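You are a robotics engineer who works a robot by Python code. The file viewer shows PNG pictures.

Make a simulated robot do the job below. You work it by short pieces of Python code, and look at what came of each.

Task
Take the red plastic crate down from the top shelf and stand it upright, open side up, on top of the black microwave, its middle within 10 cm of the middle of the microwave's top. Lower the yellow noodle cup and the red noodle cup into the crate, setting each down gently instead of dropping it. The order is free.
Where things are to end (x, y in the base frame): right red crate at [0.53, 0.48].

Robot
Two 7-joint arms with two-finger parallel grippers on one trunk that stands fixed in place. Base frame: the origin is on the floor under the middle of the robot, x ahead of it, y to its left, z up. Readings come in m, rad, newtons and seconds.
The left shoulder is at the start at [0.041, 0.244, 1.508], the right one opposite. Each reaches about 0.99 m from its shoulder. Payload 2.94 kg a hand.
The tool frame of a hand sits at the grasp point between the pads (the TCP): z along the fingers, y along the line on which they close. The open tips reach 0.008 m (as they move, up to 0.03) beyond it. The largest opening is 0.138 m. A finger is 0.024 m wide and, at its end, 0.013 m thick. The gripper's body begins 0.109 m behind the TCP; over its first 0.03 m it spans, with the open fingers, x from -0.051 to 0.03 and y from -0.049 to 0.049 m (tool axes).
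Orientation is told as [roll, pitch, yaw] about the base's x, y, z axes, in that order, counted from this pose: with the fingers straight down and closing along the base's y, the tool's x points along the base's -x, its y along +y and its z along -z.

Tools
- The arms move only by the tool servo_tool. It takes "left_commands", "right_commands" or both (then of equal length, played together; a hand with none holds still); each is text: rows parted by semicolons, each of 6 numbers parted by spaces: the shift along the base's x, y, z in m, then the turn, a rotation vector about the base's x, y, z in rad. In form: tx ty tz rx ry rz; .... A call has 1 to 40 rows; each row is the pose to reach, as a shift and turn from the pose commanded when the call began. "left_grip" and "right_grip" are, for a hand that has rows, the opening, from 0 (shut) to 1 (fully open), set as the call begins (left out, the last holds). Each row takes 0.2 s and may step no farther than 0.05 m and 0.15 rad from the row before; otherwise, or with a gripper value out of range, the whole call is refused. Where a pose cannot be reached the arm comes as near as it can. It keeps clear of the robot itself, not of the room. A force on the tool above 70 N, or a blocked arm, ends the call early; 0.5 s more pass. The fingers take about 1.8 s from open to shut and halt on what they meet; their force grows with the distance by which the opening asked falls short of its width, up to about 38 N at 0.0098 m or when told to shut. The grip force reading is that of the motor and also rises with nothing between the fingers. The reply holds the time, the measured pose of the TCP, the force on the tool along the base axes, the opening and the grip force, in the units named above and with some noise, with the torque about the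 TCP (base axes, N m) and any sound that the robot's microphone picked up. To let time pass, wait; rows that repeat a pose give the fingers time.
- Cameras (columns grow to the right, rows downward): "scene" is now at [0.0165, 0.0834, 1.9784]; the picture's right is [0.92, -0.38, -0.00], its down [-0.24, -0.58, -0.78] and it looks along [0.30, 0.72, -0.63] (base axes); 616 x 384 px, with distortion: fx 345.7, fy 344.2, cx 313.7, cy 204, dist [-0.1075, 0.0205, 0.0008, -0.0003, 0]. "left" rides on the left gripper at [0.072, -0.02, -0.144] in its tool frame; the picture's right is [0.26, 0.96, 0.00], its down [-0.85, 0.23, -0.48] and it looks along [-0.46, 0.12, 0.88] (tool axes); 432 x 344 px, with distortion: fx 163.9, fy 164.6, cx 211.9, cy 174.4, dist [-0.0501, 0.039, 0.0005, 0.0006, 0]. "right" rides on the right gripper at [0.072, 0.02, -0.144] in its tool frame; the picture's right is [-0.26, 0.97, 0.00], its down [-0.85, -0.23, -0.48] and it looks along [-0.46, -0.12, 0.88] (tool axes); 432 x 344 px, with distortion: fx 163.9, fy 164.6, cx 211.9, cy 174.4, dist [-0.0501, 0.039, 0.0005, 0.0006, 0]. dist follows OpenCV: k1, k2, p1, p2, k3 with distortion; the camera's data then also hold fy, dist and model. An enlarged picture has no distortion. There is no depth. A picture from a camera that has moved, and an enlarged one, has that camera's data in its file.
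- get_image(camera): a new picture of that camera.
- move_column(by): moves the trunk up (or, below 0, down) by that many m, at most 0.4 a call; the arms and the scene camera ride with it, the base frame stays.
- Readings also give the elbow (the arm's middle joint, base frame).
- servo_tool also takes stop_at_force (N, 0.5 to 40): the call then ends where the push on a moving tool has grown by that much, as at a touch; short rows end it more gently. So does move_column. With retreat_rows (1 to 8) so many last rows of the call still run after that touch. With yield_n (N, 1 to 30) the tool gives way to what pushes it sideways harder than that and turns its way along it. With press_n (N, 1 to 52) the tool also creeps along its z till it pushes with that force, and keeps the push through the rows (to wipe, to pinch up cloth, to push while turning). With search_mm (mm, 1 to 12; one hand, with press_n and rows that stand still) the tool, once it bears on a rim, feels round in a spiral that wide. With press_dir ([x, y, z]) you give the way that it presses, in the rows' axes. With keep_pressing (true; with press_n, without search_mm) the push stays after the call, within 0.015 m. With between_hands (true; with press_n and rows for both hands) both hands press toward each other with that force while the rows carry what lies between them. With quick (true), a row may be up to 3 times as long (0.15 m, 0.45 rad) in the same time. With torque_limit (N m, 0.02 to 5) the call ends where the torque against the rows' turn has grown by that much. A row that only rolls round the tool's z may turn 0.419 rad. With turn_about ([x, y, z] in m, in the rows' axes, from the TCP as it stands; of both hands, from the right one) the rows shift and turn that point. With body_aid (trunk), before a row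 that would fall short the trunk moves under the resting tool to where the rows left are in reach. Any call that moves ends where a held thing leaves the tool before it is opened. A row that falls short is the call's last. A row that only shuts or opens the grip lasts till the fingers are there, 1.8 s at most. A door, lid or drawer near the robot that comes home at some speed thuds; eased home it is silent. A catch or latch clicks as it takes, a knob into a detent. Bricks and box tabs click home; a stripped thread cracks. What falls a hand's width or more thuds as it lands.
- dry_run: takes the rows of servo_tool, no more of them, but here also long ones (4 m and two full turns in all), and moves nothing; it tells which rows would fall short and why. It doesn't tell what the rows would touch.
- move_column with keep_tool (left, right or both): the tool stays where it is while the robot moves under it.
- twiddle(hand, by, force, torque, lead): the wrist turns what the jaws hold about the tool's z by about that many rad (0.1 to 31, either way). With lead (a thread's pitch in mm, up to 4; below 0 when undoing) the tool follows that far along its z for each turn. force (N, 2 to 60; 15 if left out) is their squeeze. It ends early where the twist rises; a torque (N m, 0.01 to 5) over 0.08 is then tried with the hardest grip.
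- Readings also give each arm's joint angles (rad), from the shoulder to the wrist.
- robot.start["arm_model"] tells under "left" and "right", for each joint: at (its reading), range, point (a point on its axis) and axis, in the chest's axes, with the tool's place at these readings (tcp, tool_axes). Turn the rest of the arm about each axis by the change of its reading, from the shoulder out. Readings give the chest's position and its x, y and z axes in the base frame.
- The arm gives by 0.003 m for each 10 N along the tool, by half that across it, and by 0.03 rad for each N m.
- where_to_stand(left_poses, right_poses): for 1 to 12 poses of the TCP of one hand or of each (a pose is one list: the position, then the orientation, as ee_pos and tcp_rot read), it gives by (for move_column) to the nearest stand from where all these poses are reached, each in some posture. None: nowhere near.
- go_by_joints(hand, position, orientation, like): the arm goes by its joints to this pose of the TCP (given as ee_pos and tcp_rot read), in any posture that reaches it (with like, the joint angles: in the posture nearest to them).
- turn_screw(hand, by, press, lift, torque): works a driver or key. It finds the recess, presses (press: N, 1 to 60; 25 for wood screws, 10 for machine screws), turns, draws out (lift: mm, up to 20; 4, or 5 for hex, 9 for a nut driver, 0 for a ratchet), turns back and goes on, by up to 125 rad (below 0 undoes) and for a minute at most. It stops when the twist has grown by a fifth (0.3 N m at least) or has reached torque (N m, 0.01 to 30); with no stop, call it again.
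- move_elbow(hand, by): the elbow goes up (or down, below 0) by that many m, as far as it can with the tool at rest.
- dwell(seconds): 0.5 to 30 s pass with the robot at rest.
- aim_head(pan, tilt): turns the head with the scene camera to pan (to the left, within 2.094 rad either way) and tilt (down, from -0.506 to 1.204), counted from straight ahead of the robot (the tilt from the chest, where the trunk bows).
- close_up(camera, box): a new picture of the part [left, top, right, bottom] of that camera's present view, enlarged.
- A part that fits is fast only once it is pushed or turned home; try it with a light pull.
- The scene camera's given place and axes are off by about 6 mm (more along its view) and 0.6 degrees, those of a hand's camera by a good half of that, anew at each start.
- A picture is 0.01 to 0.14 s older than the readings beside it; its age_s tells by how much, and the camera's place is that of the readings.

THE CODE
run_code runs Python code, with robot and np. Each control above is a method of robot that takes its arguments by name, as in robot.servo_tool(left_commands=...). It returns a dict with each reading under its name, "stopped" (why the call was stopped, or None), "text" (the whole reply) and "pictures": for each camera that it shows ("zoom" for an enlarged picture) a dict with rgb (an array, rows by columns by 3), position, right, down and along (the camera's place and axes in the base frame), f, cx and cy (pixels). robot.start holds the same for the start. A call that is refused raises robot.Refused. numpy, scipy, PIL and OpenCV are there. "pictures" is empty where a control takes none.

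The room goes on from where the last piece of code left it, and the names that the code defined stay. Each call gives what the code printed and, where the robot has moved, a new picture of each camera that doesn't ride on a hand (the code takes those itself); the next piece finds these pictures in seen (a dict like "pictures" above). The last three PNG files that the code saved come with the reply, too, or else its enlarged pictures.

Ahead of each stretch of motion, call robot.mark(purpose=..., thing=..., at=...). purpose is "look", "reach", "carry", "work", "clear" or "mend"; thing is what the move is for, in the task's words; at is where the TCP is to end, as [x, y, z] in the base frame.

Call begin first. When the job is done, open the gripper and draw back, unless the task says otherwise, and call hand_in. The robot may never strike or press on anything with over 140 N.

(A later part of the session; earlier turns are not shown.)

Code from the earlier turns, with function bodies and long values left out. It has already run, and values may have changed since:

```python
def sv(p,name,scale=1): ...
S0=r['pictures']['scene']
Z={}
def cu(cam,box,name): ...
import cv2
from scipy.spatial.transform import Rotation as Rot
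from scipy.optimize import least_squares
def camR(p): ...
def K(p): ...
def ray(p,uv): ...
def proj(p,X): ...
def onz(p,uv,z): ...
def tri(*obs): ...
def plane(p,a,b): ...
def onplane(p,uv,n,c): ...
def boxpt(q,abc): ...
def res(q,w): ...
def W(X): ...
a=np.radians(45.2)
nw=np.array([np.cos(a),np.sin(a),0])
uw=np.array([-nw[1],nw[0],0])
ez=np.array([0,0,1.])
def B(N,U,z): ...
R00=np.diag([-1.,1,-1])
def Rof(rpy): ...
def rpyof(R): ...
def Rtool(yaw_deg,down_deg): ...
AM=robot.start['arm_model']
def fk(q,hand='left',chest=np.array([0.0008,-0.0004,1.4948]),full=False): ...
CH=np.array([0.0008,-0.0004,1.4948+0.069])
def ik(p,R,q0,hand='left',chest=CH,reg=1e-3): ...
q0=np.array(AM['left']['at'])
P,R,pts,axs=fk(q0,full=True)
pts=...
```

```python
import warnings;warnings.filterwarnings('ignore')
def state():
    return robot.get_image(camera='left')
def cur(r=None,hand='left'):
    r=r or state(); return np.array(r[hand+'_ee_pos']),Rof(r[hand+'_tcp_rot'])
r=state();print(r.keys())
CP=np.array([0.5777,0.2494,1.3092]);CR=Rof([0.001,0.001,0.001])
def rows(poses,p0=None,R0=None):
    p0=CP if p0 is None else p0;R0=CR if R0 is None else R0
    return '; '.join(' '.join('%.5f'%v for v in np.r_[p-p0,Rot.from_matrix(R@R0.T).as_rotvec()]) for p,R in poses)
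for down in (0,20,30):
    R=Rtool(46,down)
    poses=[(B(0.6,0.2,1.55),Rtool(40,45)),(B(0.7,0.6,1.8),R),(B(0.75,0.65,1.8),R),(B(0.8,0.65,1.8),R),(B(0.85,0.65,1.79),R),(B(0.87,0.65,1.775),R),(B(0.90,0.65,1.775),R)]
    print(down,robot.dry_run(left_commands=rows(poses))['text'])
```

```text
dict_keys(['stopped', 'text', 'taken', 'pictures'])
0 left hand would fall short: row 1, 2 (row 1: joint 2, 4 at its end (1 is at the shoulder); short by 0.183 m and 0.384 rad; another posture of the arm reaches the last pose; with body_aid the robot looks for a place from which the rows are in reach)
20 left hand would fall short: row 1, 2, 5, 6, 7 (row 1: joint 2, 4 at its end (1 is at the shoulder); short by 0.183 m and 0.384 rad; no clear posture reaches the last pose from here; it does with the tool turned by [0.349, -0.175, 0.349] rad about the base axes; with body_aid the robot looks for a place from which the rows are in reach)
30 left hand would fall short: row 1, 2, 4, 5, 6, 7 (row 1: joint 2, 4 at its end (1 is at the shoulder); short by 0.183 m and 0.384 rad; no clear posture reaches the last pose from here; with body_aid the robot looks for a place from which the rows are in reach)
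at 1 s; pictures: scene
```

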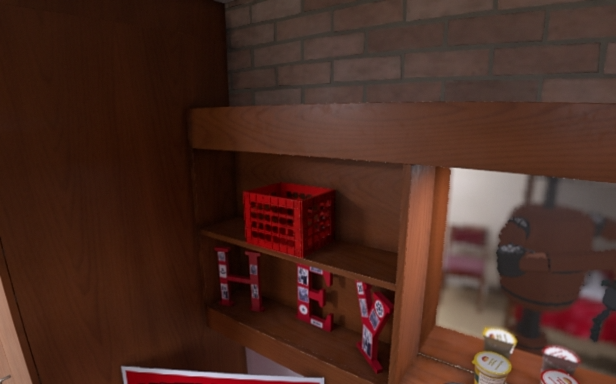

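```python
def cuq(cam,box,name):
    p=robot.close_up(camera=cam,box=box)['pictures']['zoom'];Z[name]=p;return p
boxes={'cr':[230,170,350,290],'cups':[460,310,600,384],'post':[370,140,470,240],'hey':[280,250,410,384]}
cuq('scene',[238,178,342,258],'A_cr');cuq('scene',[465,320,590,384],'A_cups');cuq('scene',[370,130,470,200],'A_post');cuq('scene',[280,255,410,350],'A_hey')
robot.mark(purpose='reach',thing='red plastic crate',at=[0.578,0.249,1.378])
r=robot.move_column(by=0.069);print(r['text']);LAST=r
S2=robot.get_image(camera='scene')['pictures']['scene'];print({a:b for a,b in S2.items() if a!='rgb'})
cu('scene',[238,198,342,278],'B_cr');cu('scene',[370,158,470,228],'B_post');cu('scene',[280,275,410,370],'B_hey');cuq('scene',[465,330,590,384],'B_cups')
```

```text
time: 2.8
left_ee_pos: [0.5777, 0.2488, 1.3778]
left_tcp_rot: [-0.001, 0.002, 0.001]
left_force: [0.5, 0.2, -0.3]
left_torque: [0.0, 0.01, 0.02]
left_gripper_width: 0.1378
left_finger_force: 0.0
left_joint angles: [1.14, 0.984, -0.794, 1.847, 1.524, -1.862, 1.042]
left_elbow: [0.3276, 0.4864, 1.537]
right_ee_pos: [0.576, -0.2495, 1.1932]
right_tcp_rot: [0.0, 0.003, -0.002]
right_force: [-1.0, 0.3, 0.3]
right_torque: [-0.02, -0.02, -0.01]
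right_gripper_width: 0.1382
right_finger_force: 0.0
right_joint angles: [1.112, 0.965, -1.201, 1.405, -1.695, 1.398, -2.491]
right_elbow: [0.3242, -0.4809, 1.5124]
trunk travel left (down, up): [-0.734, 0.0]
chest position: [-0.0007, 0.0001, 1.5622]
chest axes: [[1.0, 0.0, 0.0003], [0.0, 1.0, 0.0001], [-0.0003, -0.0001, 1.0]]
head pan, tilt: [1.4, 0.25]
{'position': array([-0.0026,  0.0975,  2.0876]), 'right': array([ 0.9856, -0.1693, -0.0006]), 'down': array([-0.0423, -0.2429, -0.9691]), 'along': array([ 0.164 ,  0.9552, -0.2465]), 'f': 345.7, 'cx': 313.7, 'cy': 204.0, 'fy': 344.2, 'dist': array([-0.1075,  0.0205,  0.0008, -0.0003,  0.    ]), 'model': 'radial', 'age_s': 0.111}
B_cr (385, 616, 3) {'position': array([-0.0026,  0.0975,  2.0876]), 'right': array([ 0.9856, -0.1693, -0.0006]), 'down': array([-0.0423, -0.2429, -0.9691]), 'along': array([ 0.164 ,  0.9552, -0.2465]), 'f': 1640.5, 'cx': 421.6, 'cy': 28.9, 'age_s': 0.111}
B_post (385, 616, 3) {'position': array([-0.0026,  0.0975,  2.0876]), 'right': array([ 0.9856, -0.1693, -0.0006]), 'down': array([-0.0423, -0.2429, -0.9691]), 'along': array([ 0.164 ,  0.9552, -0.2465]), 'f': 1845.8, 'cx': -270.6, 'cy': 253.3, 'age_s': 0.111}
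B_hey (385, 616, 3) {'position': array([-0.0026,  0.0975,  2.0876]), 'right': array([ 0.9856, -0.1693, -0.0006]), 'down': array([-0.0423, -0.2429, -0.9691]), 'along': array([ 0.164 ,  0.9552, -0.2465]), 'f': 1322.6, 'cx': 183.5, 'cy': -274.1, 'age_s': 0.111}
at 3 s; pictures: scene, B_cr.png, B_post.png, B_hey.png
```

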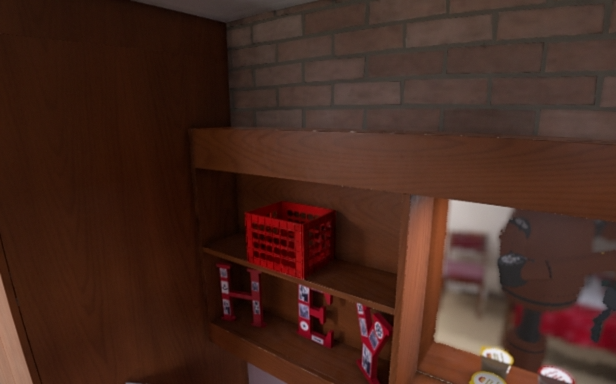

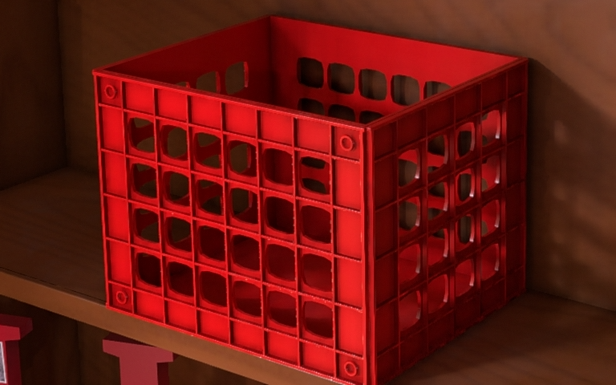

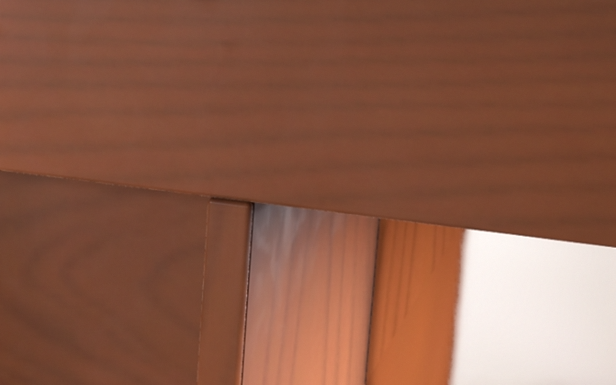

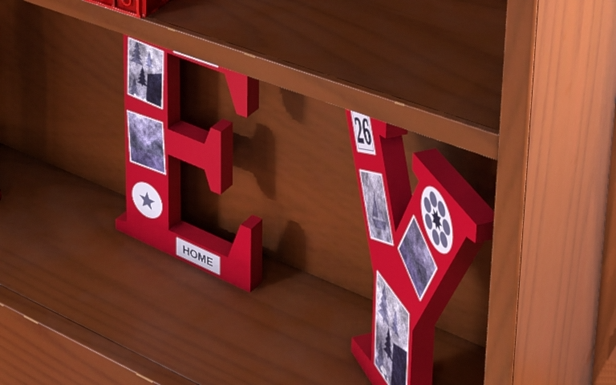

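```python
def gray(p,ch=None):
    a=np.asarray(p['rgb']).astype(np.float32);return a.mean(2) if ch is None else a[:,:,ch]
def match(pa,uv,pb,guess,hw=12,sr=25):
    ga,gb=gray(pa),gray(pb)
    t=cv2.getRectSubPix(ga,(2*hw+1,2*hw+1),tuple(map(float,uv)));s=cv2.getRectSubPix(gb,(2*(hw+sr)+1,2*(hw+sr)+1),tuple(map(float,guess)))
    m=cv2.matchTemplate(s,t,cv2.TM_CCOEFF_NORMED);y,x=np.unravel_index(m.argmax(),m.shape)
    dx=dy=0
    if 0<x<m.shape[1]-1 and 0<y<m.shape[0]-1:
        dx=0.5*(m[y,x-1]-m[y,x+1])/(m[y,x-1]-2*m[y,x]+m[y,x+1]);dy=0.5*(m[y-1,x]-m[y+1,x])/(m[y-1,x]-2*m[y,x]+m[y+1,x])
    return np.array(guess)+[x+dx-sr,y+dy-sr],m.max()
for nm,uvs in [('cr',[(110,92),(347,142),(121,297),(350,369),(366,127),(94,72),(225,130),(262,238),(195,260),(298,200),(269,16),(527,59)]),('post',[(252,204),(211,199)]),('hey',[(147,200),(198,256),(363,133),(497,135),(497,158),(437,219)])]:
    for uv in uvs:
        pb,pa=Z['B_'+nm],Z['A_'+nm]
        g=proj(pa,onplane(pb,uv,nw,0.85 if uv not in[(269,16),(527,59)] else 1.02))[0]
        m,sc=match(pb,uv,pa,g,sr=12)
        X,e=tri((pb,uv),(pa,m));print(nm,uv,round(sc,2),W(X),e)
```

```text
cr (110, 92) 0.93 [0.802  0.8389 1.7793] [0.0006, 0.0006]
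cr (347, 142) 0.92 [0.8021 0.6411 1.7818] [0.0006, 0.0006]
cr (121, 297) 0.88 [0.8003 0.8362 1.6344] [0.0005, 0.0005]
cr (350, 369) 0.92 [0.8034 0.642  1.6339] [0.0006, 0.0006]
cr (366, 127) 0.84 [0.8022 0.6269 1.7937] [0.0005, 0.0005]
cr (94, 72) 0.97 [0.7975 0.8483 1.7926] [0.0006, 0.0006]
cr (225, 130) 0.93 [0.8025 0.7384 1.7713] [0.0006, 0.0006]
cr (262, 238) 0.94 [0.8015 0.7092 1.7057] [0.0005, 0.0005]
cr (195, 260) 0.97 [0.8025 0.7684 1.6766] [0.0006, 0.0006]
cr (298, 200) 0.93 [0.8017 0.6795 1.7372] [0.0006, 0.0006]
cr (269, 16) 0.97 [0.9773 0.8492 1.7944] [0.0004, 0.0004]
cr (527, 59) 0.98 [0.9835 0.6275 1.7944] [0.0009, 0.0009]
post (252, 204) 0.94 [0.8041 0.323  1.9183] [0.0005, 0.0005]
post (211, 199) 0.85 [0.8023 0.3385 1.9187] [0.0009, 0.0009]
hey (147, 200) 0.96 [0.942  0.7271 1.3505] [0.0005, 0.0005]
hey (198, 256) 0.95 [0.9403 0.6678 1.316 ] [0.0005, 0.0005]
hey (363, 133) 0.84 [0.9256 0.4977 1.5094] [0.0005, 0.0005]
hey (497, 135) 0.97 [0.8066 0.3431 1.6215] [0.0005, 0.0005]
hey (497, 158) 0.99 [0.8089 0.3429 1.6037] [0.0005, 0.0005]
hey (437, 219) 0.85 [0.8515 0.3998 1.5117] [0.0005, 0.0005]
at 3 s; pictures: none, as the robot has not moved
```

```python
def circ_res(p,uvs,c,r):
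    return [np.linalg.norm(onz(p,uv,c[2])[:2]-c[:2])-r for uv in uvs]
redrim=[(207,116),(216,94),(250,76),(290,69),(400,101),(432,133),(443,164),(432,188),(400,202),(355,206),(300,198),(250,174),(218,145)]
yelrim=[(208,115),(222,92),(255,75),(300,69),(350,76),(400,101),(424,128),(430,150),(415,176),(385,190),(340,196),(290,190),(245,171)]
def fitc(p,uvs,z):
    s=least_squares(lambda q:circ_res(p,uvs,np.array([q[0],q[1],z]),q[2]),list(onz(p,np.mean(uvs,0),z)[:2])+[0.045]);return s.x,np.abs(s.fun).max()
for z in (1.37,1.38,1.39,1.40):
    for nm,uvs in (('scup',redrim),('scupy',yelrim)):
        x,e=fitc(Z[nm],uvs,z);print(z,nm,x,W([x[0],x[1],z]),round(e,4))
base=[(146,100),(160,76),(190,56),(230,40),(275,34),(310,38),(328,48)]
for z in (1.27,1.28,1.29):
    x,e=fitc(Z['lcup'],base,z);print('base',z,x,W([x[0],x[1],z]),round(e,4))
    print('mirror line',W(onz(Z['lcup'],(170,181),z)),W(onz(Z['lsh'],(420,222),z)),W(onz(Z['scup'],(500,297),z)),W(onz(Z['scupy'],(100,185),z)),W(onz(Z['sh1'],(283,121),z)),W(onz(Z['sh2'],(265,126),z)))
    x,e=fitc(Z['sill1'],[(307,375),(300,381),(290,383),(280,381)],z);print('ybase',x)
sv(Z['A_cups'],'a.png');sv(Z['B_cups'],'b.png')
sv(cuq('left',[50,120,370,290],'fing'),'c.png',2)
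```

```text
1.37 scup [0.7364 0.6553 0.0486] [ 0.9839 -0.0607  1.37  ] 0.0013
1.37 scupy [0.6103 0.7668 0.0484] [0.9742 0.1073 1.37  ] 0.001
1.38 scup [0.7246 0.6459 0.0478] [ 0.9689 -0.059   1.38  ] 0.0012
1.38 scupy [0.6006 0.7556 0.0476] [0.9593 0.1063 1.38  ] 0.001
1.39 scup [0.7127 0.6365 0.047 ] [ 0.9539 -0.0572  1.39  ] 0.0012
1.39 scupy [0.5908 0.7444 0.0468] [0.9445 0.1053 1.39  ] 0.0009
1.4 scup [0.7009 0.6271 0.0462] [ 0.9389 -0.0554  1.4   ] 0.0012
1.4 scupy [0.5811 0.7331 0.046 ] [0.9296 0.1043 1.4   ] 0.0009
base 1.27 [0.7253 0.666  0.0345] [ 0.9836 -0.0454  1.27  ] 0.0005
mirror line [ 1.0615 -0.0748  1.27  ] [1.0484 0.0683 1.27  ] [ 1.0343 -0.1611  1.27  ] [1.0342 0.2097 1.27  ] [1.0318 0.3328 1.27  ] [ 1.0398 -0.2549  1.27  ]
ybase [0.6114 0.7686 0.0327]
base 1.28 [0.7133 0.6423 0.0326] [ 0.9584 -0.0536  1.28  ] 0.0005
mirror line [ 1.032  -0.0813  1.28  ] [1.0196 0.0539 1.28  ] [ 1.0207 -0.1581  1.28  ] [1.0206 0.2074 1.28  ] [1.0182 0.3288 1.28  ] [ 1.0261 -0.2506  1.28  ]
ybase [0.6032 0.7597 0.0323]
base 1.29 [0.7013 0.6186 0.0308] [ 0.9331 -0.0617  1.29  ] 0.0005
mirror line [ 1.0025 -0.0879  1.29  ] [0.9908 0.0396 1.29  ] [ 1.0071 -0.1552  1.29  ] [1.007  0.2051 1.29  ] [1.0047 0.3248 1.29  ] [ 1.0125 -0.2463  1.29  ]
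ybase [0.5951 0.7507 0.0318]
at 3 s; pictures: a.png, b.png, c.png
```

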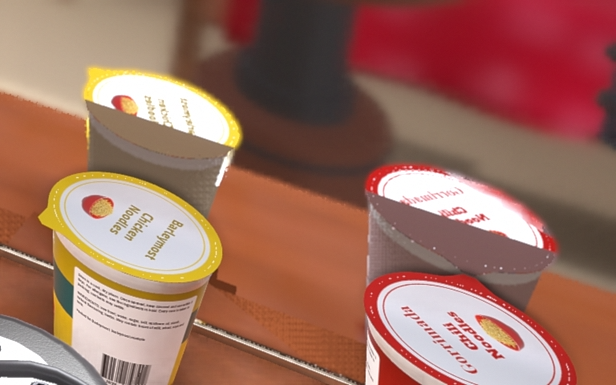

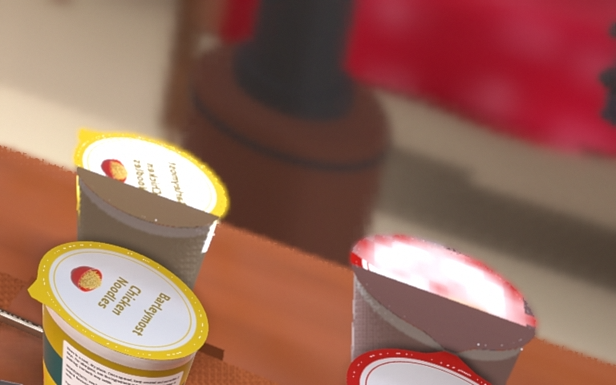

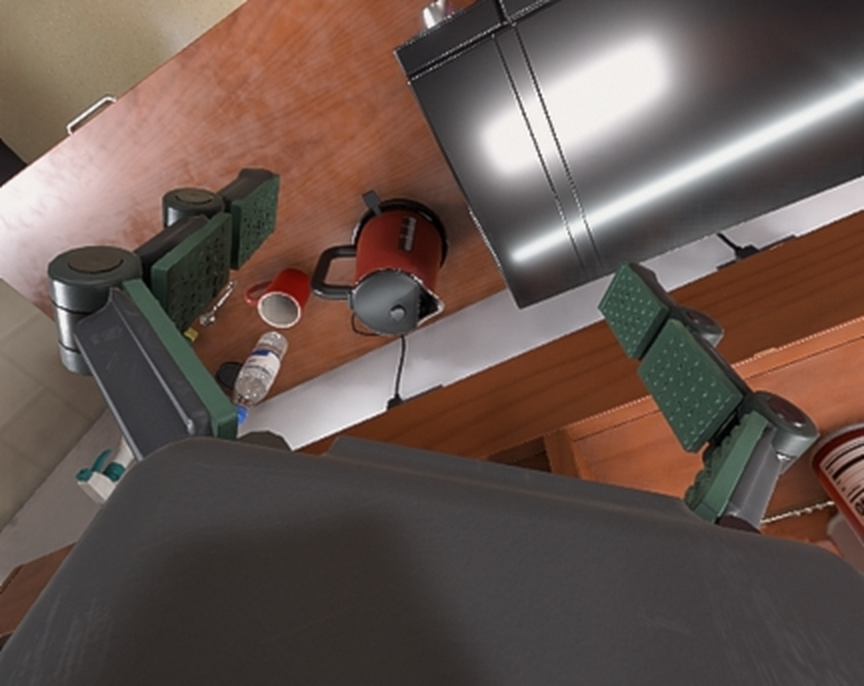

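```python
CP=np.array(LAST['left_ee_pos']);CR=Rof(LAST['left_tcp_rot'])
def intool(p,uv,x,P=None,R=None):
    P=CP if P is None else P;R=CR if R is None else R
    X=onplane(p,uv,R[:,0],R[:,0]@P+x);return R.T@(X-P)
F=Z['fing']
for nm,uv,x in [('tip in',(279,174),.011),('tip out',(243,168),.011),('pad1 end',(240,204),.012),('pad2 start',(229,212),.012),('pad2 end',(163,270),.012),('joint1 c',(192,198),.013),('joint1 out',(163,200),.013),('joint2 c',(94,264),.014),('joint2 out',(49,268),.014),('pad3 start',(137,281),.012),('pad3 end',(232,412),.012),
 ('R tip in',(628,264),.011),('R pad1 end',(668,312),.012),('R pad2 end',(742,394),.012),('R j2 c',(785,412),.014),('R j2 out',(815,425),.014)]:
    print(nm,intool(F,np.array(uv)/2,x))
print(W(tri((F,(520/2,308/2)),(Z['lmw2'],(163,277)))[0]),W(tri((F,(394/2,51/2)),(Z['lmw1'],(57,200)))[0]))
n1,c1=plane(Z['lsh'],(212,154),(430,86))
print('sill edge',W(onplane(F,(750/2,357/2),n1,c1)),W(onplane(F,(860/2,316/2),n1,c1)))
n2,c2=plane(Z['lsh'],(0,135),(345,0))
print('low edge',W(onplane(F,(860/2,209/2),n2,c2)),W(onplane(F,(500/2,360/2),n2,c2)))
for nm,uv in [('lmw1',(57,200)),('lmw2',(163,277)),('lmw3',(279,246)),('lmw3',(150,24))]: print(W(onz(Z[nm],uv,1.042)))
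```

```text
tip in [ 0.011  -0.0648  0.0144]
tip out [ 0.011  -0.0769  0.0115]
pad1 end [ 0.012  -0.0659 -0.0196]
pad2 start [ 0.012  -0.0664 -0.0264]
pad2 end [ 0.012  -0.0668 -0.0605]
joint1 c [ 0.013  -0.0774 -0.0252]
joint1 out [ 0.013  -0.0827 -0.0304]
joint2 c [ 0.014  -0.0774 -0.0663]
joint2 out [ 0.014  -0.0829 -0.0705]
pad3 start [ 0.012  -0.0691 -0.0662]
pad3 end [ 0.012  -0.0383 -0.0941]
R tip in [0.011  0.0781 0.0125]
R pad1 end [ 0.012   0.0775 -0.023 ]
R pad2 end [ 0.012   0.0807 -0.0595]
R j2 c [ 0.014   0.0875 -0.0658]
R j2 out [ 0.014   0.0941 -0.0684]
[ 0.858  -0.2679  1.0432] [ 0.5159 -0.2449  1.0509]
sill edge [ 0.8022 -0.1096  1.2868] [ 0.8012 -0.0403  1.2876]
low edge [0.8043 0.0363 1.1883] [ 0.7882 -0.2846  1.2043]
[ 0.5161 -0.246   1.042 ]
[ 0.8587 -0.269   1.042 ]
[0.8874 0.1785 1.042 ]
[0.5322 0.0589 1.042 ]
at 3 s; pictures: none, as the robot has not moved
```

```python
from scipy.interpolate import CubicSpline,PchipInterpolator
def pose(w):
    R=Rtool(w[3],w[4])
    if len(w)>5:
        h=np.array([np.cos(np.radians(w[3])),np.sin(np.radians(w[3])),0]);R=Rot.from_rotvec(h*np.radians(w[5])).as_matrix()@R
    return B(*w[:3]),R
def path(ws,n,ramp=0.3,kind='pchip'):
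    ws=np.array(ws,float);sc=np.array([1,1,1,.004,.004,.004][:ws.shape[1]])
    t=np.r_[0,np.cumsum(np.linalg.norm(np.diff(ws,axis=0)*sc,axis=1))]
    sp=PchipInterpolator(t,ws) if kind=='pchip' else CubicSpline(t,ws,bc_type='natural')
    x=np.linspace(0,1,2001);v=np.minimum(1,np.minimum(x,1-x)/ramp);v=np.sin(v*np.pi/2);s=np.cumsum(v);s/=s[-1]
    ss=np.interp(np.arange(1,n+1)/n,x,s)
    return [pose(sp(k*t[-1])) for k in ss]
def steps(ps):
    P=[(CP,CR)]+ps
    return max(np.linalg.norm(a[0]-b[0]) for a,b in zip(P,P[1:])),max(Rot.from_matrix(a[1]@b[1].T).magnitude() for a,b in zip(P,P[1:]))
def show(r):
    print('t',r['time'],'stopped',r['stopped'],'| W',W(r['left_ee_pos']),'rpy',np.degrees(r['left_tcp_rot']),'F',W(r['left_force']),'T',W(r['left_torque']),'w',r['left_gripper_width'],'g',r['left_finger_force'],'q',r['left_joint angles'],'elbow',W(r['left_elbow']),'chest',r['chest position'])
    for l in r['text'].split('\n'):
        if not l.startswith(('left_','right_','time','trunk','chest','head')): print('  >',l)
def go(ps,**kw):
    global CP,CR,LAST
    r=robot.servo_tool(left_commands=rows(ps),**kw);LAST=r
    if r['stopped']: CP,CR=np.array(r['left_ee_pos']),Rof(r['left_tcp_rot'])
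    else: CP,CR=ps[-1]
    show(r);return r
def sim(ps,q=None,every=2):
    q=np.array(LAST['left_joint angles']) if q is None else q
    for i,(p,R) in enumerate(ps):
        q,e=ik(p,R,q)
        if i%every==0 or i==len(ps)-1:
            pts=fk(q,chest=CH,full=True)[2];print(i,W(p),q.round(2),round(e,4),'elb',W(pts[3]).round(2),'wr',W(pts[5]).round(2))
    return q
w0=list(W(CP))+[0,90]
P1=path([w0,(0.66,0.15,1.58,24,62),(0.69,0.52,1.80,42,33),(0.72,0.63,1.85,46,25)],30,kind='cubic')
print(steps(P1));q=sim(P1+[pose((0.8,0.63,1.812,46,25)),pose((0.85,0.63,1.789,46,25)),pose((0.845,0.63,1.82,46,25))])
print(robot.dry_run(left_commands=rows(P1+[pose((0.8,0.63,1.812,46,25)),pose((0.85,0.63,1.789,46,25)),pose((0.845,0.63,1.82,46,25)),pose((0.62,0.62,1.82,46,25))]))['text'])
```

```text
(np.float64(0.04274830829179696), 0.06173812648038772)
0 [ 0.5844 -0.2313  1.3794] [ 1.13  0.99 -0.79  1.86  1.52 -1.86  1.04] 0.0 elb [0.57 0.11 1.54] wr [ 0.58 -0.23  1.64]
2 [ 0.5908 -0.2059  1.3919] [ 1.1   1.07 -0.75  1.93  1.54 -1.85  1.07] 0.0 elb [0.58 0.14 1.55] wr [ 0.58 -0.2   1.65]
4 [ 0.6027 -0.1583  1.4154] [ 1.05  1.22 -0.67  2.05  1.57 -1.82  1.1 ] 0.0 elb [0.57 0.2  1.56] wr [ 0.58 -0.14  1.67]
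6 [ 0.618  -0.0943  1.4474] [ 0.95  1.43 -0.56  2.16  1.63 -1.75  1.1 ] 0.0 elb [0.55 0.27 1.6 ] wr [ 0.58 -0.07  1.7 ]
8 [ 0.6338 -0.0218  1.4846] [ 0.82  1.75 -0.45  2.25  1.73 -1.57  1.05] 0.0 elb [0.5  0.36 1.66] wr [0.58 0.01 1.73]
10 [0.6474 0.0519 1.524 ] [ 0.85  2.14 -0.59  2.28  1.87 -1.28  0.92] 0.0 elb [0.4  0.41 1.75] wr [0.57 0.09 1.76]
12 [0.6575 0.1251 1.5654] [ 0.97  2.39 -0.75  2.28  1.94 -1.16  0.77] 0.0 elb [0.32 0.44 1.78] wr [0.55 0.17 1.8 ]
14 [0.6634 0.1978 1.609 ] [ 1.13  2.55 -0.89  2.24  1.96 -1.16  0.65] 0.0 elb [0.26 0.46 1.77] wr [0.54 0.24 1.83]
16 [0.6664 0.2701 1.6543] [ 1.57  2.54 -1.08  2.18  1.81 -1.42  0.61] 0.0 elb [0.26 0.5  1.69] wr [0.52 0.31 1.86]
18 [0.6691 0.3425 1.6996] [ 1.87  2.55 -1.14  2.07  1.67 -1.61  0.51] 0.0 elb [0.27 0.51 1.64] wr [0.5  0.38 1.89]
20 [0.674  0.4155 1.7435] [ 1.95  2.54 -1.1   1.92  1.58 -1.67  0.38] 0.0 elb [0.28 0.51 1.62] wr [0.48 0.44 1.91]
22 [0.6837 0.4878 1.7836] [ 1.94  2.52 -1.04  1.73  1.51 -1.64  0.23] 0.0 elb [0.28 0.5  1.63] wr [0.47 0.5  1.93]
24 [0.6978 0.5524 1.8155] [ 1.91  2.48 -0.97  1.51  1.44 -1.59  0.09] 0.0 elb [0.3  0.5  1.64] wr [0.48 0.56 1.95]
26 [0.7114 0.6009 1.8373] [ 1.87  2.42 -0.9   1.31  1.39 -1.54 -0.04] 0.0 elb [0.31 0.49 1.66] wr [0.48 0.6  1.95]
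28 [0.719  0.6267 1.8486] [ 1.83  2.37 -0.84  1.18  1.36 -1.51 -0.12] 0.0 elb [0.32 0.49 1.67] wr [0.49 0.62 1.96]
30 [0.8   0.63  1.812] [ 1.87  2.28 -1.02  1.03  1.37 -1.33 -0.17] 0.0 elb [0.36 0.47 1.68] wr [0.57 0.63 1.92]
32 [0.845 0.63  1.82 ] [ 1.8   2.07 -0.8   0.71  1.22 -1.33 -0.33] 0.0 elb [0.41 0.43 1.71] wr [0.61 0.63 1.93]
every row is in reach
at 3 s; pictures: scene
```

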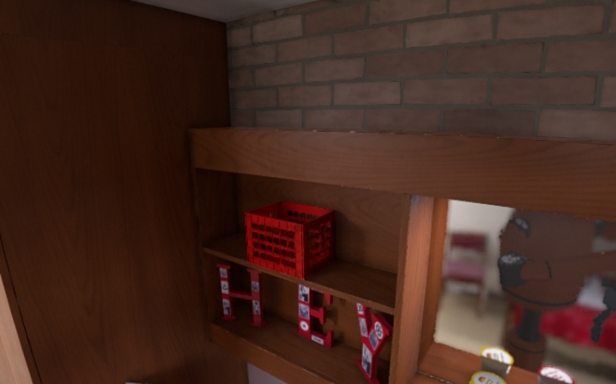

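```python
robot.mark(purpose='reach',thing='red plastic crate',at=list(B(0.85,0.63,1.789)))
r=go(P1,left_grip=0.4)
L1=robot.get_image(camera='left')['pictures']['left'];sv(L1,'l1.png',2)
sv(cuq('scene',[200,190,360,290],'pre_s'),'a.png',2)
sv(cuq('left',[140,90,380,280],'pre_l'),'b.png',2)
```

```text
t 9.3 stopped None | W [0.7201 0.6316 1.8504] rpy [  0.     -64.6296  45.9512] F [ 1.3428 -0.2168 -1.3   ] T [0.0142 0.0141 0.    ] w 0.0551 g 0.0 q [1.826, 2.363, -0.827, 1.162, 1.353, -1.511, -0.129] elbow [0.3234 0.4863 1.6725] chest [-0.0004, 0.0014, 1.565]
  > left joints allow a turn about the tool's z of: [2.793, -3.142]
at 9 s; pictures: scene, l1.png, a.png, b.png
```

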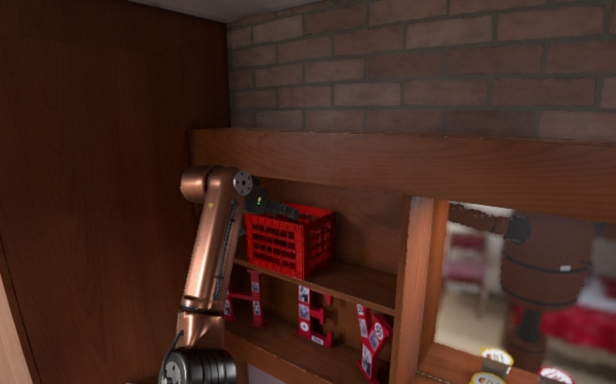

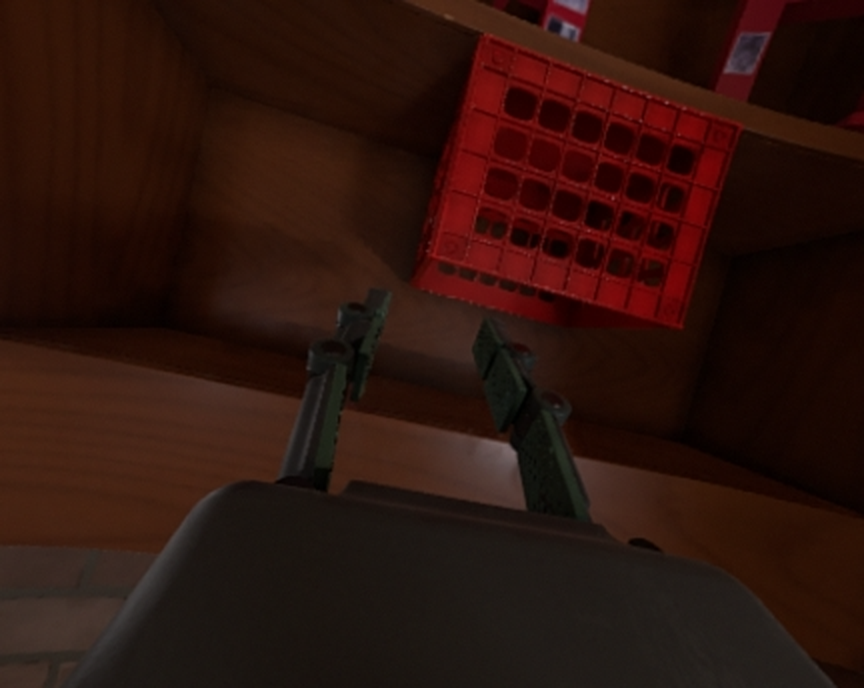

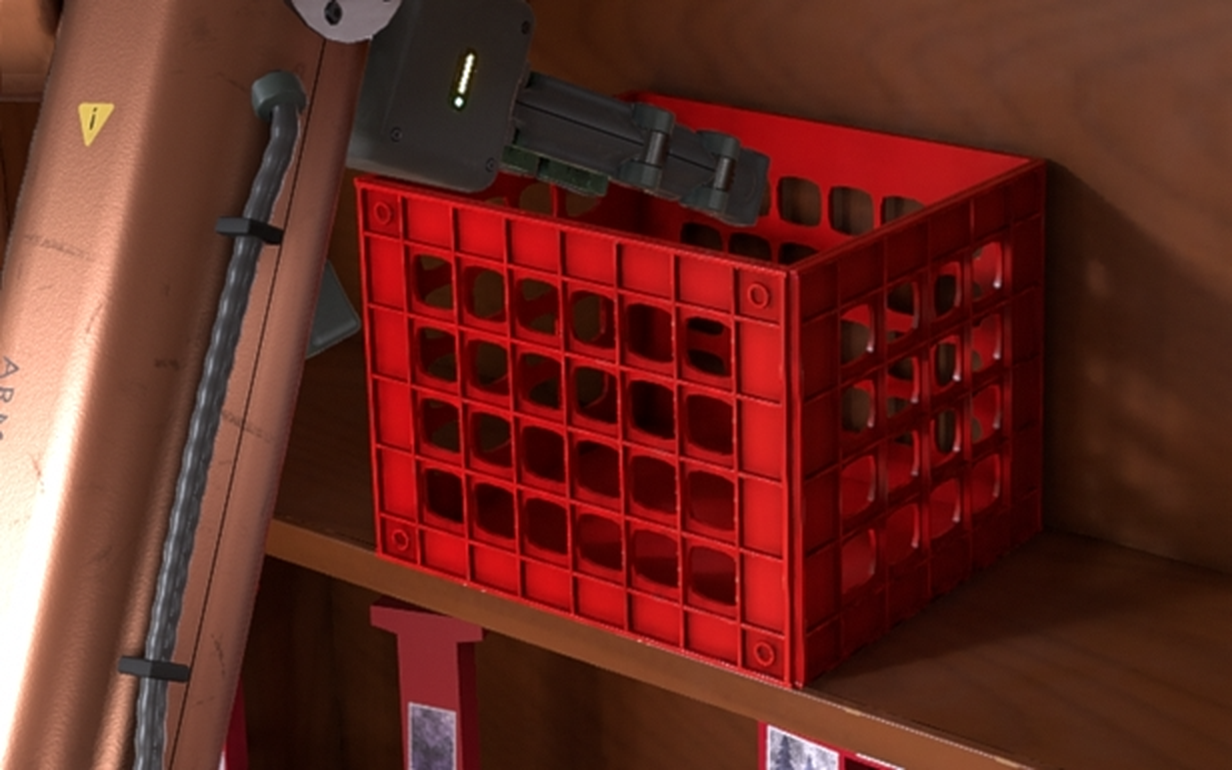

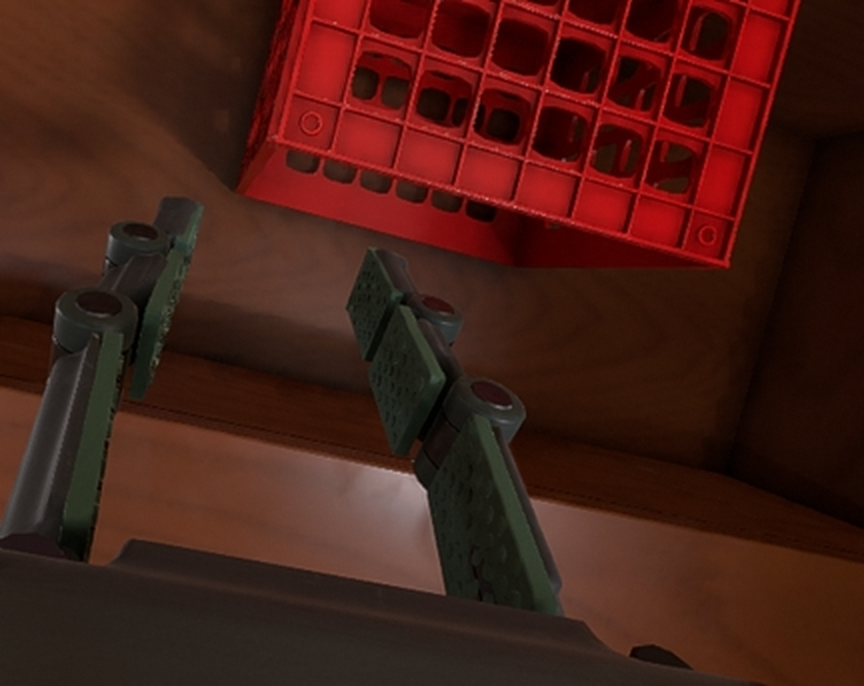

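```python
def svb(p,name,scale=2,gam=0.7):
    a=(255*(np.asarray(p['rgb'])/255.)**gam).astype(np.uint8);sv({'rgb':a},name,scale)
svb(cuq('left',[195,10,385,170],'pre_l2'),'a.png',3)
svb(cuq('left',[145,135,295,225],'pre_f'),'b.png',3)
svb(cuq('scene',[265,195,310,225],'pre_sf'),'c.png',2)
```

```text
at 9 s; pictures: a.png, b.png, c.png
```

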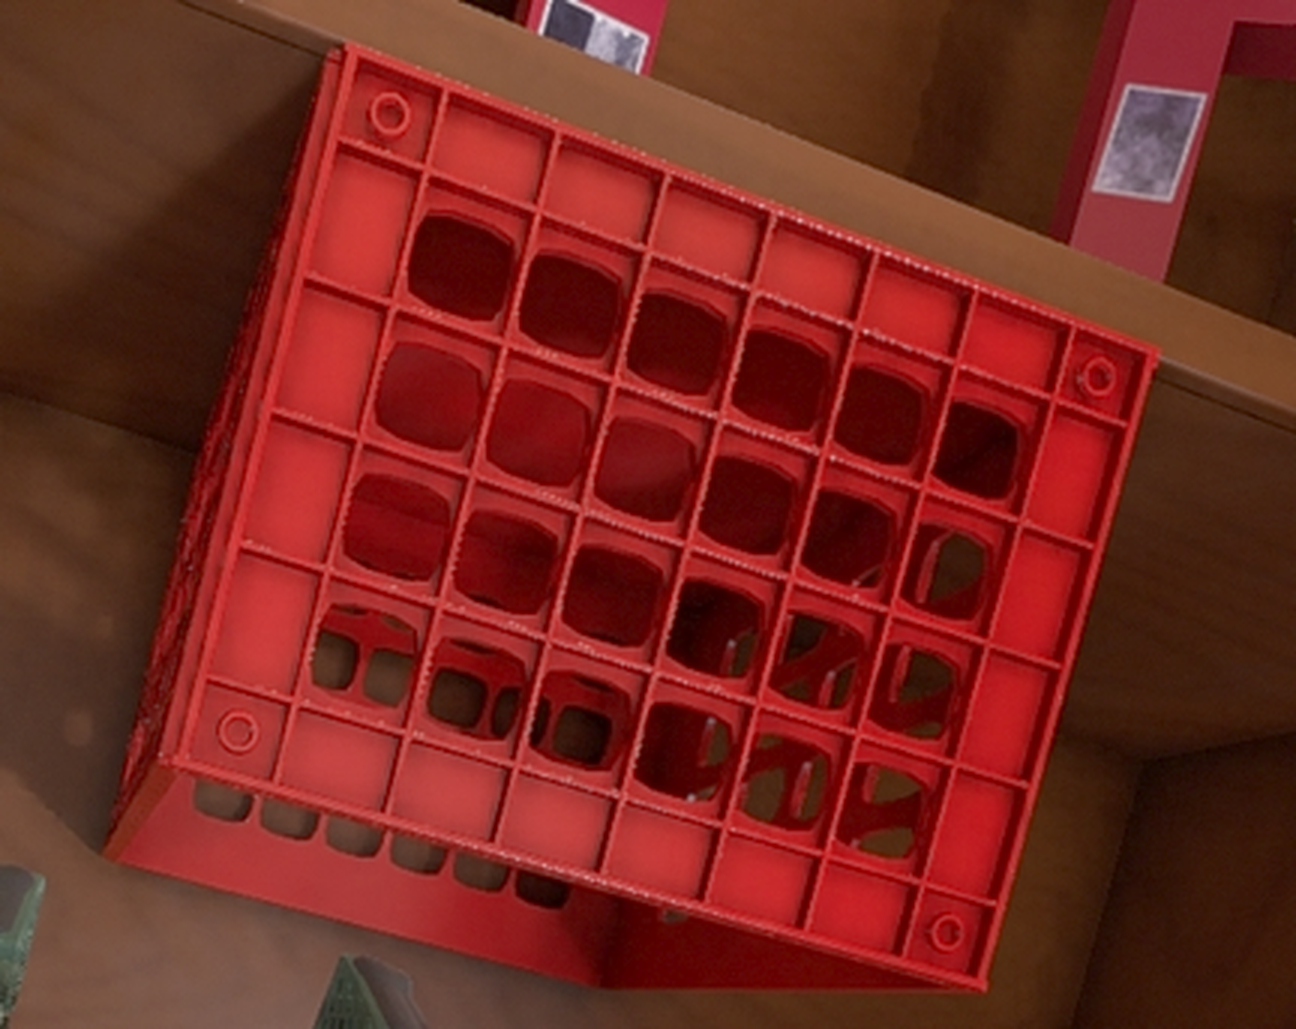

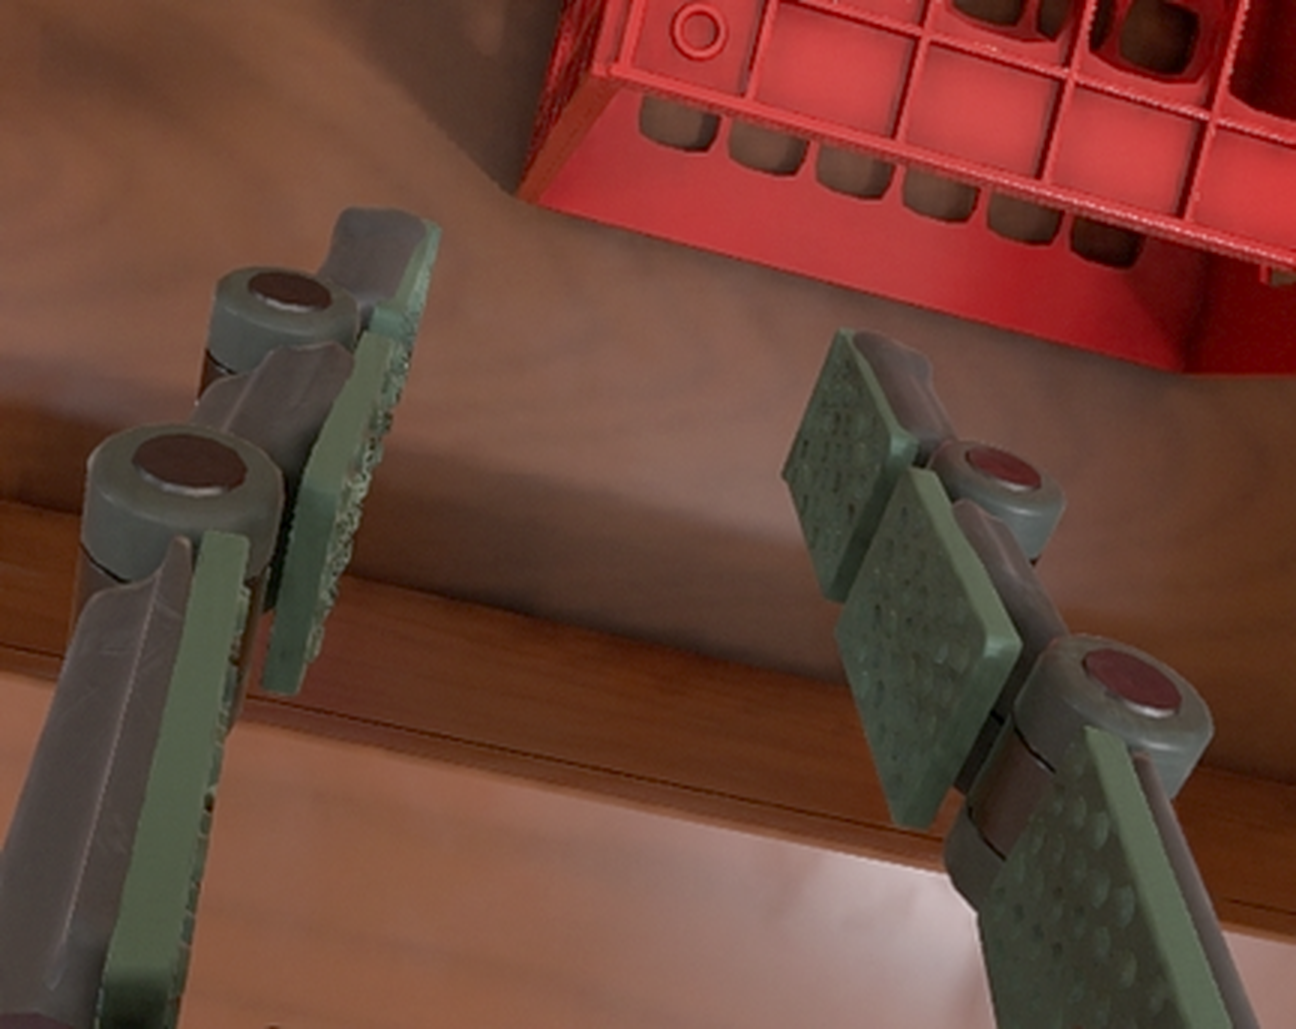

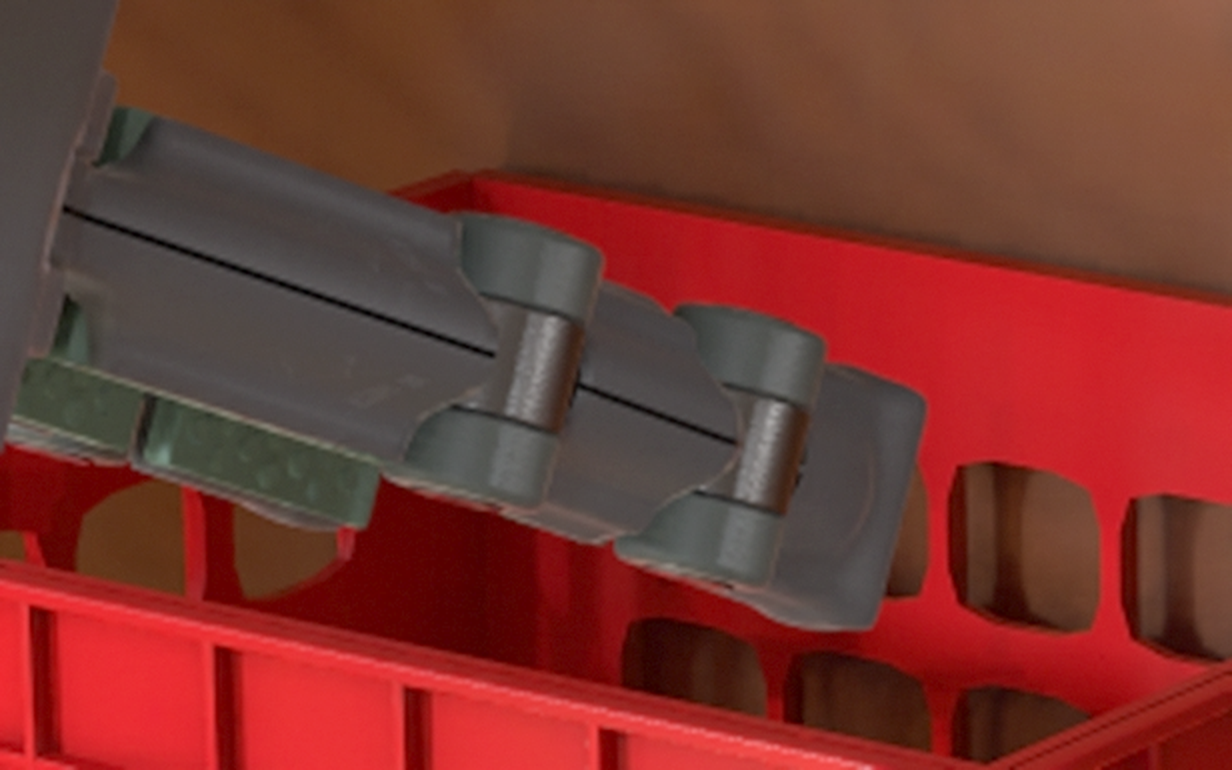

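```python
A=lambda *a:np.array(a,float)
MP,MR=np.array(LAST['left_ee_pos']),Rof(LAST['left_tcp_rot'])
pairs={'ringTR':((236,732),(758,295)),'ringTL':((945,933),(383,212)),'ringBR':((390,114),(765,653)),'ringBL':((1098,376),(400,539)),'cornerTR':((160,766),(790,270)),'cornerTL':((986,991),(356,180)),'backR':((103,856),(1047,160)),'backL':((603,988),(642,92))}
XX={}
for k,(a,b) in pairs.items():
    X,e=tri((Z['pre_l2'],A(*a)/3-1/3),(Z['pre_s'],A(*b)/2-.25));XX[k]=X;print(k,W(X),e)
for nm,uv,x in [('L tip',(440,224),.011),('R tip',(838,329),.011),('L j1',(290,289),.0145),('R j1',(1003,467),.0145),('L j2',(190,461),.0145),('R j2',(1132,682),.0145),('L pad2end',(340,490),.012),('R pad2end',(985,645),.012)]:
    print(nm,intool(Z['pre_f'],A(*uv)/3-1/3,x,MP,MR))
for nm,a,b in [('j1',(290,289),(680,578)),('j2',(190,461),(455,501)),('tip outer',(345,210),(868,628))]:
    X,e=tri((Z['pre_f'],A(*a)/3-1/3),(Z['pre_sf'],A(*b)/2));print(nm,MR.T@(X-MP),e)
for nm,uv in [('j2 top',(525,218)),('j2 bot',(470,503)),('j1 top',(752,308)),('j1 bot',(695,580)),('tip top',(925,397)),('tip bot',(872,628))]:
    X=onplane(Z['pre_sf'],A(*uv)/2,MR[:,1],MR[:,1]@MP-0.040);print(nm,MR.T@(X-MP))
```

```text
ringTR [0.8058 0.6446 1.7788] [0.0011, 0.0011]
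ringTL [0.8086 0.8442 1.7771] [0.0013, 0.0013]
ringBR [0.8076 0.6452 1.6315] [0.0007, 0.0007]
ringBL [0.8    0.8354 1.6352] [0.0005, 0.0005]
cornerTR [0.8054 0.629  1.7915] [0.0013, 0.0013]
cornerTL [0.8118 0.8634 1.7878] [0.0007, 0.0007]
backR [0.9923 0.6309 1.7907] [0.002, 0.002]
backL [0.9966 0.8612 1.7887] [0.0005, 0.0005]
L tip [ 0.011  -0.0234  0.0274]
R tip [0.011  0.0308 0.0264]
L j1 [ 0.0145 -0.0362 -0.0127]
R j1 [ 0.0145  0.0416 -0.013 ]
L j2 [ 0.0145 -0.0373 -0.0499]
R j2 [ 0.0145  0.0426 -0.0506]
L pad2end [ 0.012  -0.0257 -0.0449]
R pad2end [ 0.012   0.0315 -0.0459]
j1 [ 0.0105 -0.0365 -0.0063] [0.0012, 0.0012]
j2 [ 0.0105 -0.0377 -0.0451] [0.001, 0.001]
tip outer [ 0.0086 -0.0354  0.0278] [0.0009, 0.0009]
j2 top [-0.0174 -0.04   -0.0497]
j2 bot [ 0.0097 -0.04   -0.0468]
j1 top [-0.0174 -0.04   -0.0116]
j1 bot [ 0.0095 -0.04   -0.0096]
tip top [-0.0156 -0.04    0.0203]
tip bot [ 0.0082 -0.04    0.0213]
at 9 s; pictures: none, as the robot has not moved
```

```python
wg=(0.86,0.629,1.785,46,25)
P2=path([(0.72,0.63,1.85,46,25),wg],10,ramp=0.45)
d=robot.dry_run(left_commands=rows(P2+[pose((0.85,0.629,1.815,46,25))]))['text'];print(d)
if d.startswith('every'):
    robot.mark(purpose='reach',thing='red plastic crate',at=list(B(*wg[:3])))
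    go(P2)
    svb(cuq('left',[120,0,432,260],'g_l'),'a.png',2)
    svb(cuq('scene',[230,190,350,285],'g_s'),'b.png',2)
```

```text
every row is in reach
t 11.9 stopped None | W [0.8598 0.63   1.7856] rpy [  0.3438 -65.2026  45.5501] F [0.7091 0.5632 0.4   ] T [-0.007   0.0071  0.    ] w 0.0551 g 0.1 q [1.902, 2.168, -1.133, 0.838, 1.395, -1.206, -0.257] elbow [0.3949 0.4476 1.6881] chest [-0.0005, 0.0015, 1.565]
  > left joints allow a turn about the tool's z of: [2.618, -3.316]
at 12 s; pictures: scene, a.png, b.png
```

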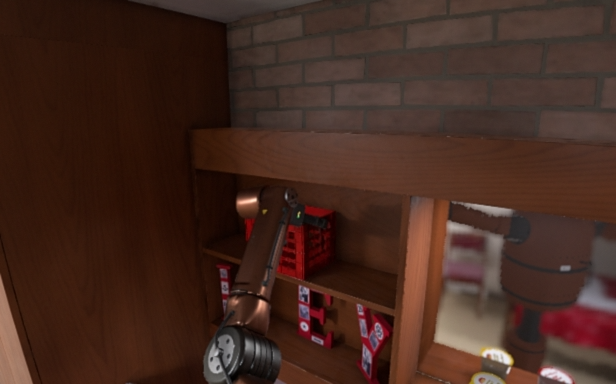

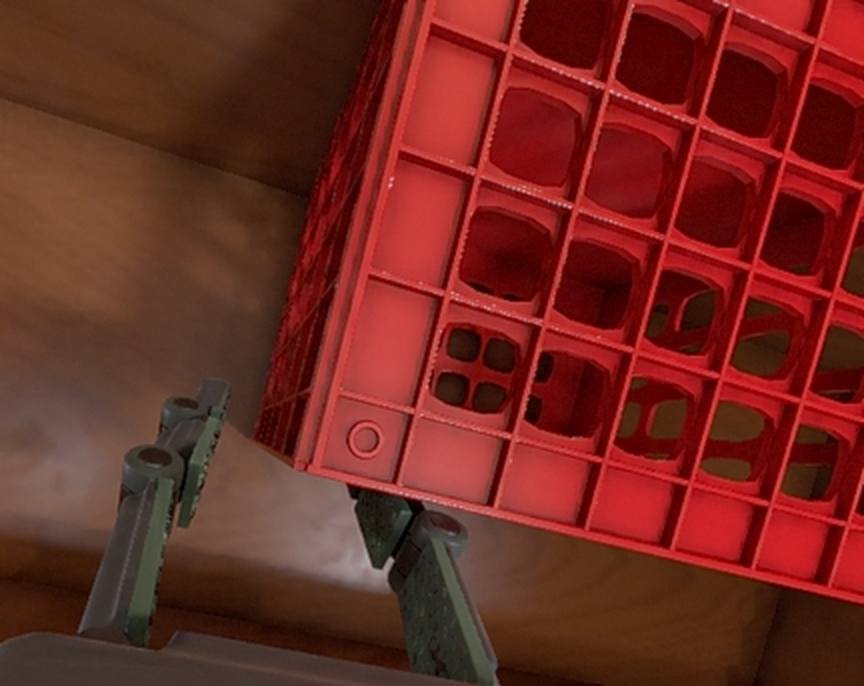

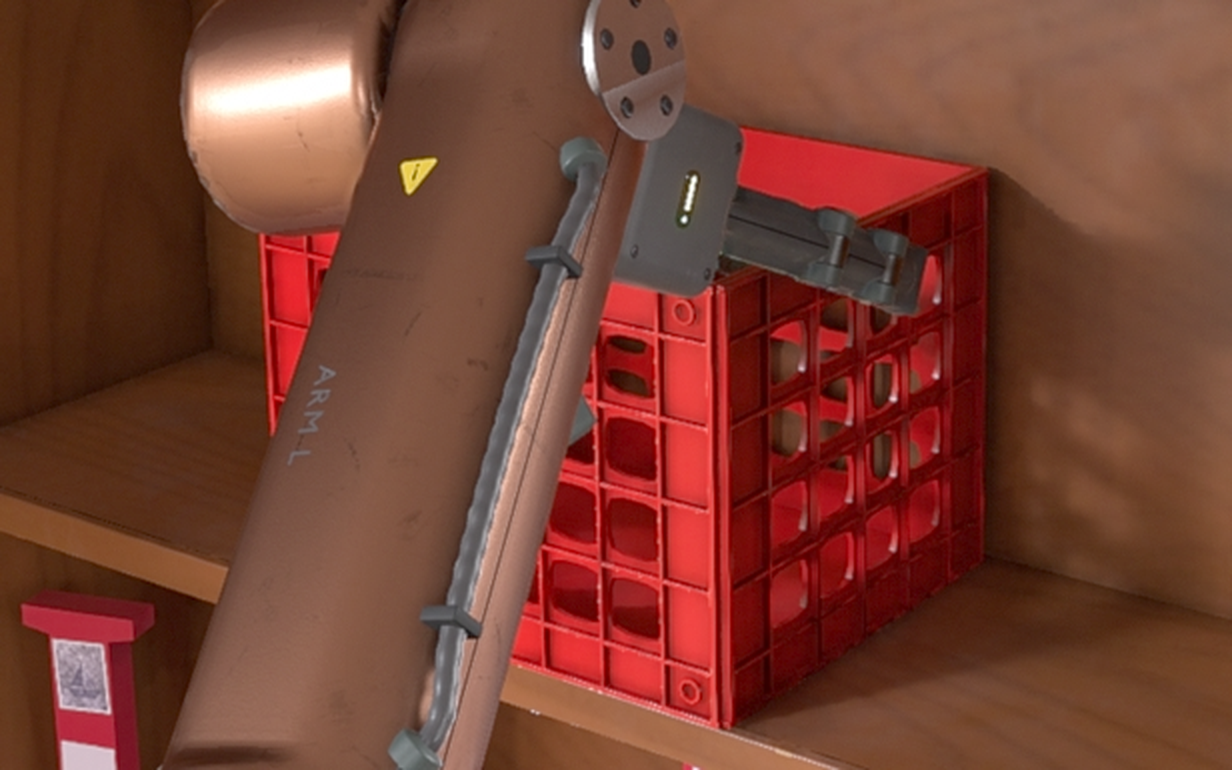

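```python
MP,MR=np.array(LAST['left_ee_pos']),Rof(LAST['left_tcp_rot'])
for k,a,b,c in [('ring',(236,732),(365,441),(684,312)),('corner',(160,766),(294,468),(720,289))]:
    X,e=tri((Z['pre_l2'],A(*a)/3-1/3),(Z['g_l'],A(*b)/2-.25));print(k,W(X),MR.T@(X-MP),e)
    X,e=tri((Z['g_s'],A(*c)/2-1/4),(Z['g_l'],A(*b)/2-.25));print(k,W(X),MR.T@(X-MP),e)
```

```text
ring [0.8103 0.6449 1.7767] [ 0.0288  0.0154 -0.041 ] [0.0002, 0.0002]
ring [0.8084 0.6451 1.7779] [ 0.0285  0.0157 -0.0432] [0.0014, 0.0014]
corner [0.8148 0.629  1.7883] [ 0.0164 -0.0005 -0.042 ] [0.0005, 0.0005]
corner [0.808  0.6284 1.7895] [ 0.0182 -0.001  -0.0487] [0.0018, 0.0018]
at 12 s; pictures: none, as the robot has not moved
```

```python
r=go([(CP,CR)],left_grip=0.0)
svb(cuq('left',[120,0,432,260],'g_l2'),'a.png',2)
```

```text
t 13.2 stopped None | W [0.8595 0.6301 1.786 ] rpy [  0.573  -65.1453  45.4356] F [1.5601 1.2674 2.    ] T [-0.0205  0.2051 -0.03  ] w 0.0061 g 36.7 q [1.901, 2.168, -1.129, 0.836, 1.395, -1.208, -0.258] elbow [0.3949 0.4476 1.6881] chest [-0.0004, 0.0015, 1.565]
  > left joints allow a turn about the tool's z of: [2.618, -3.316]
at 13 s; pictures: scene, a.png
```

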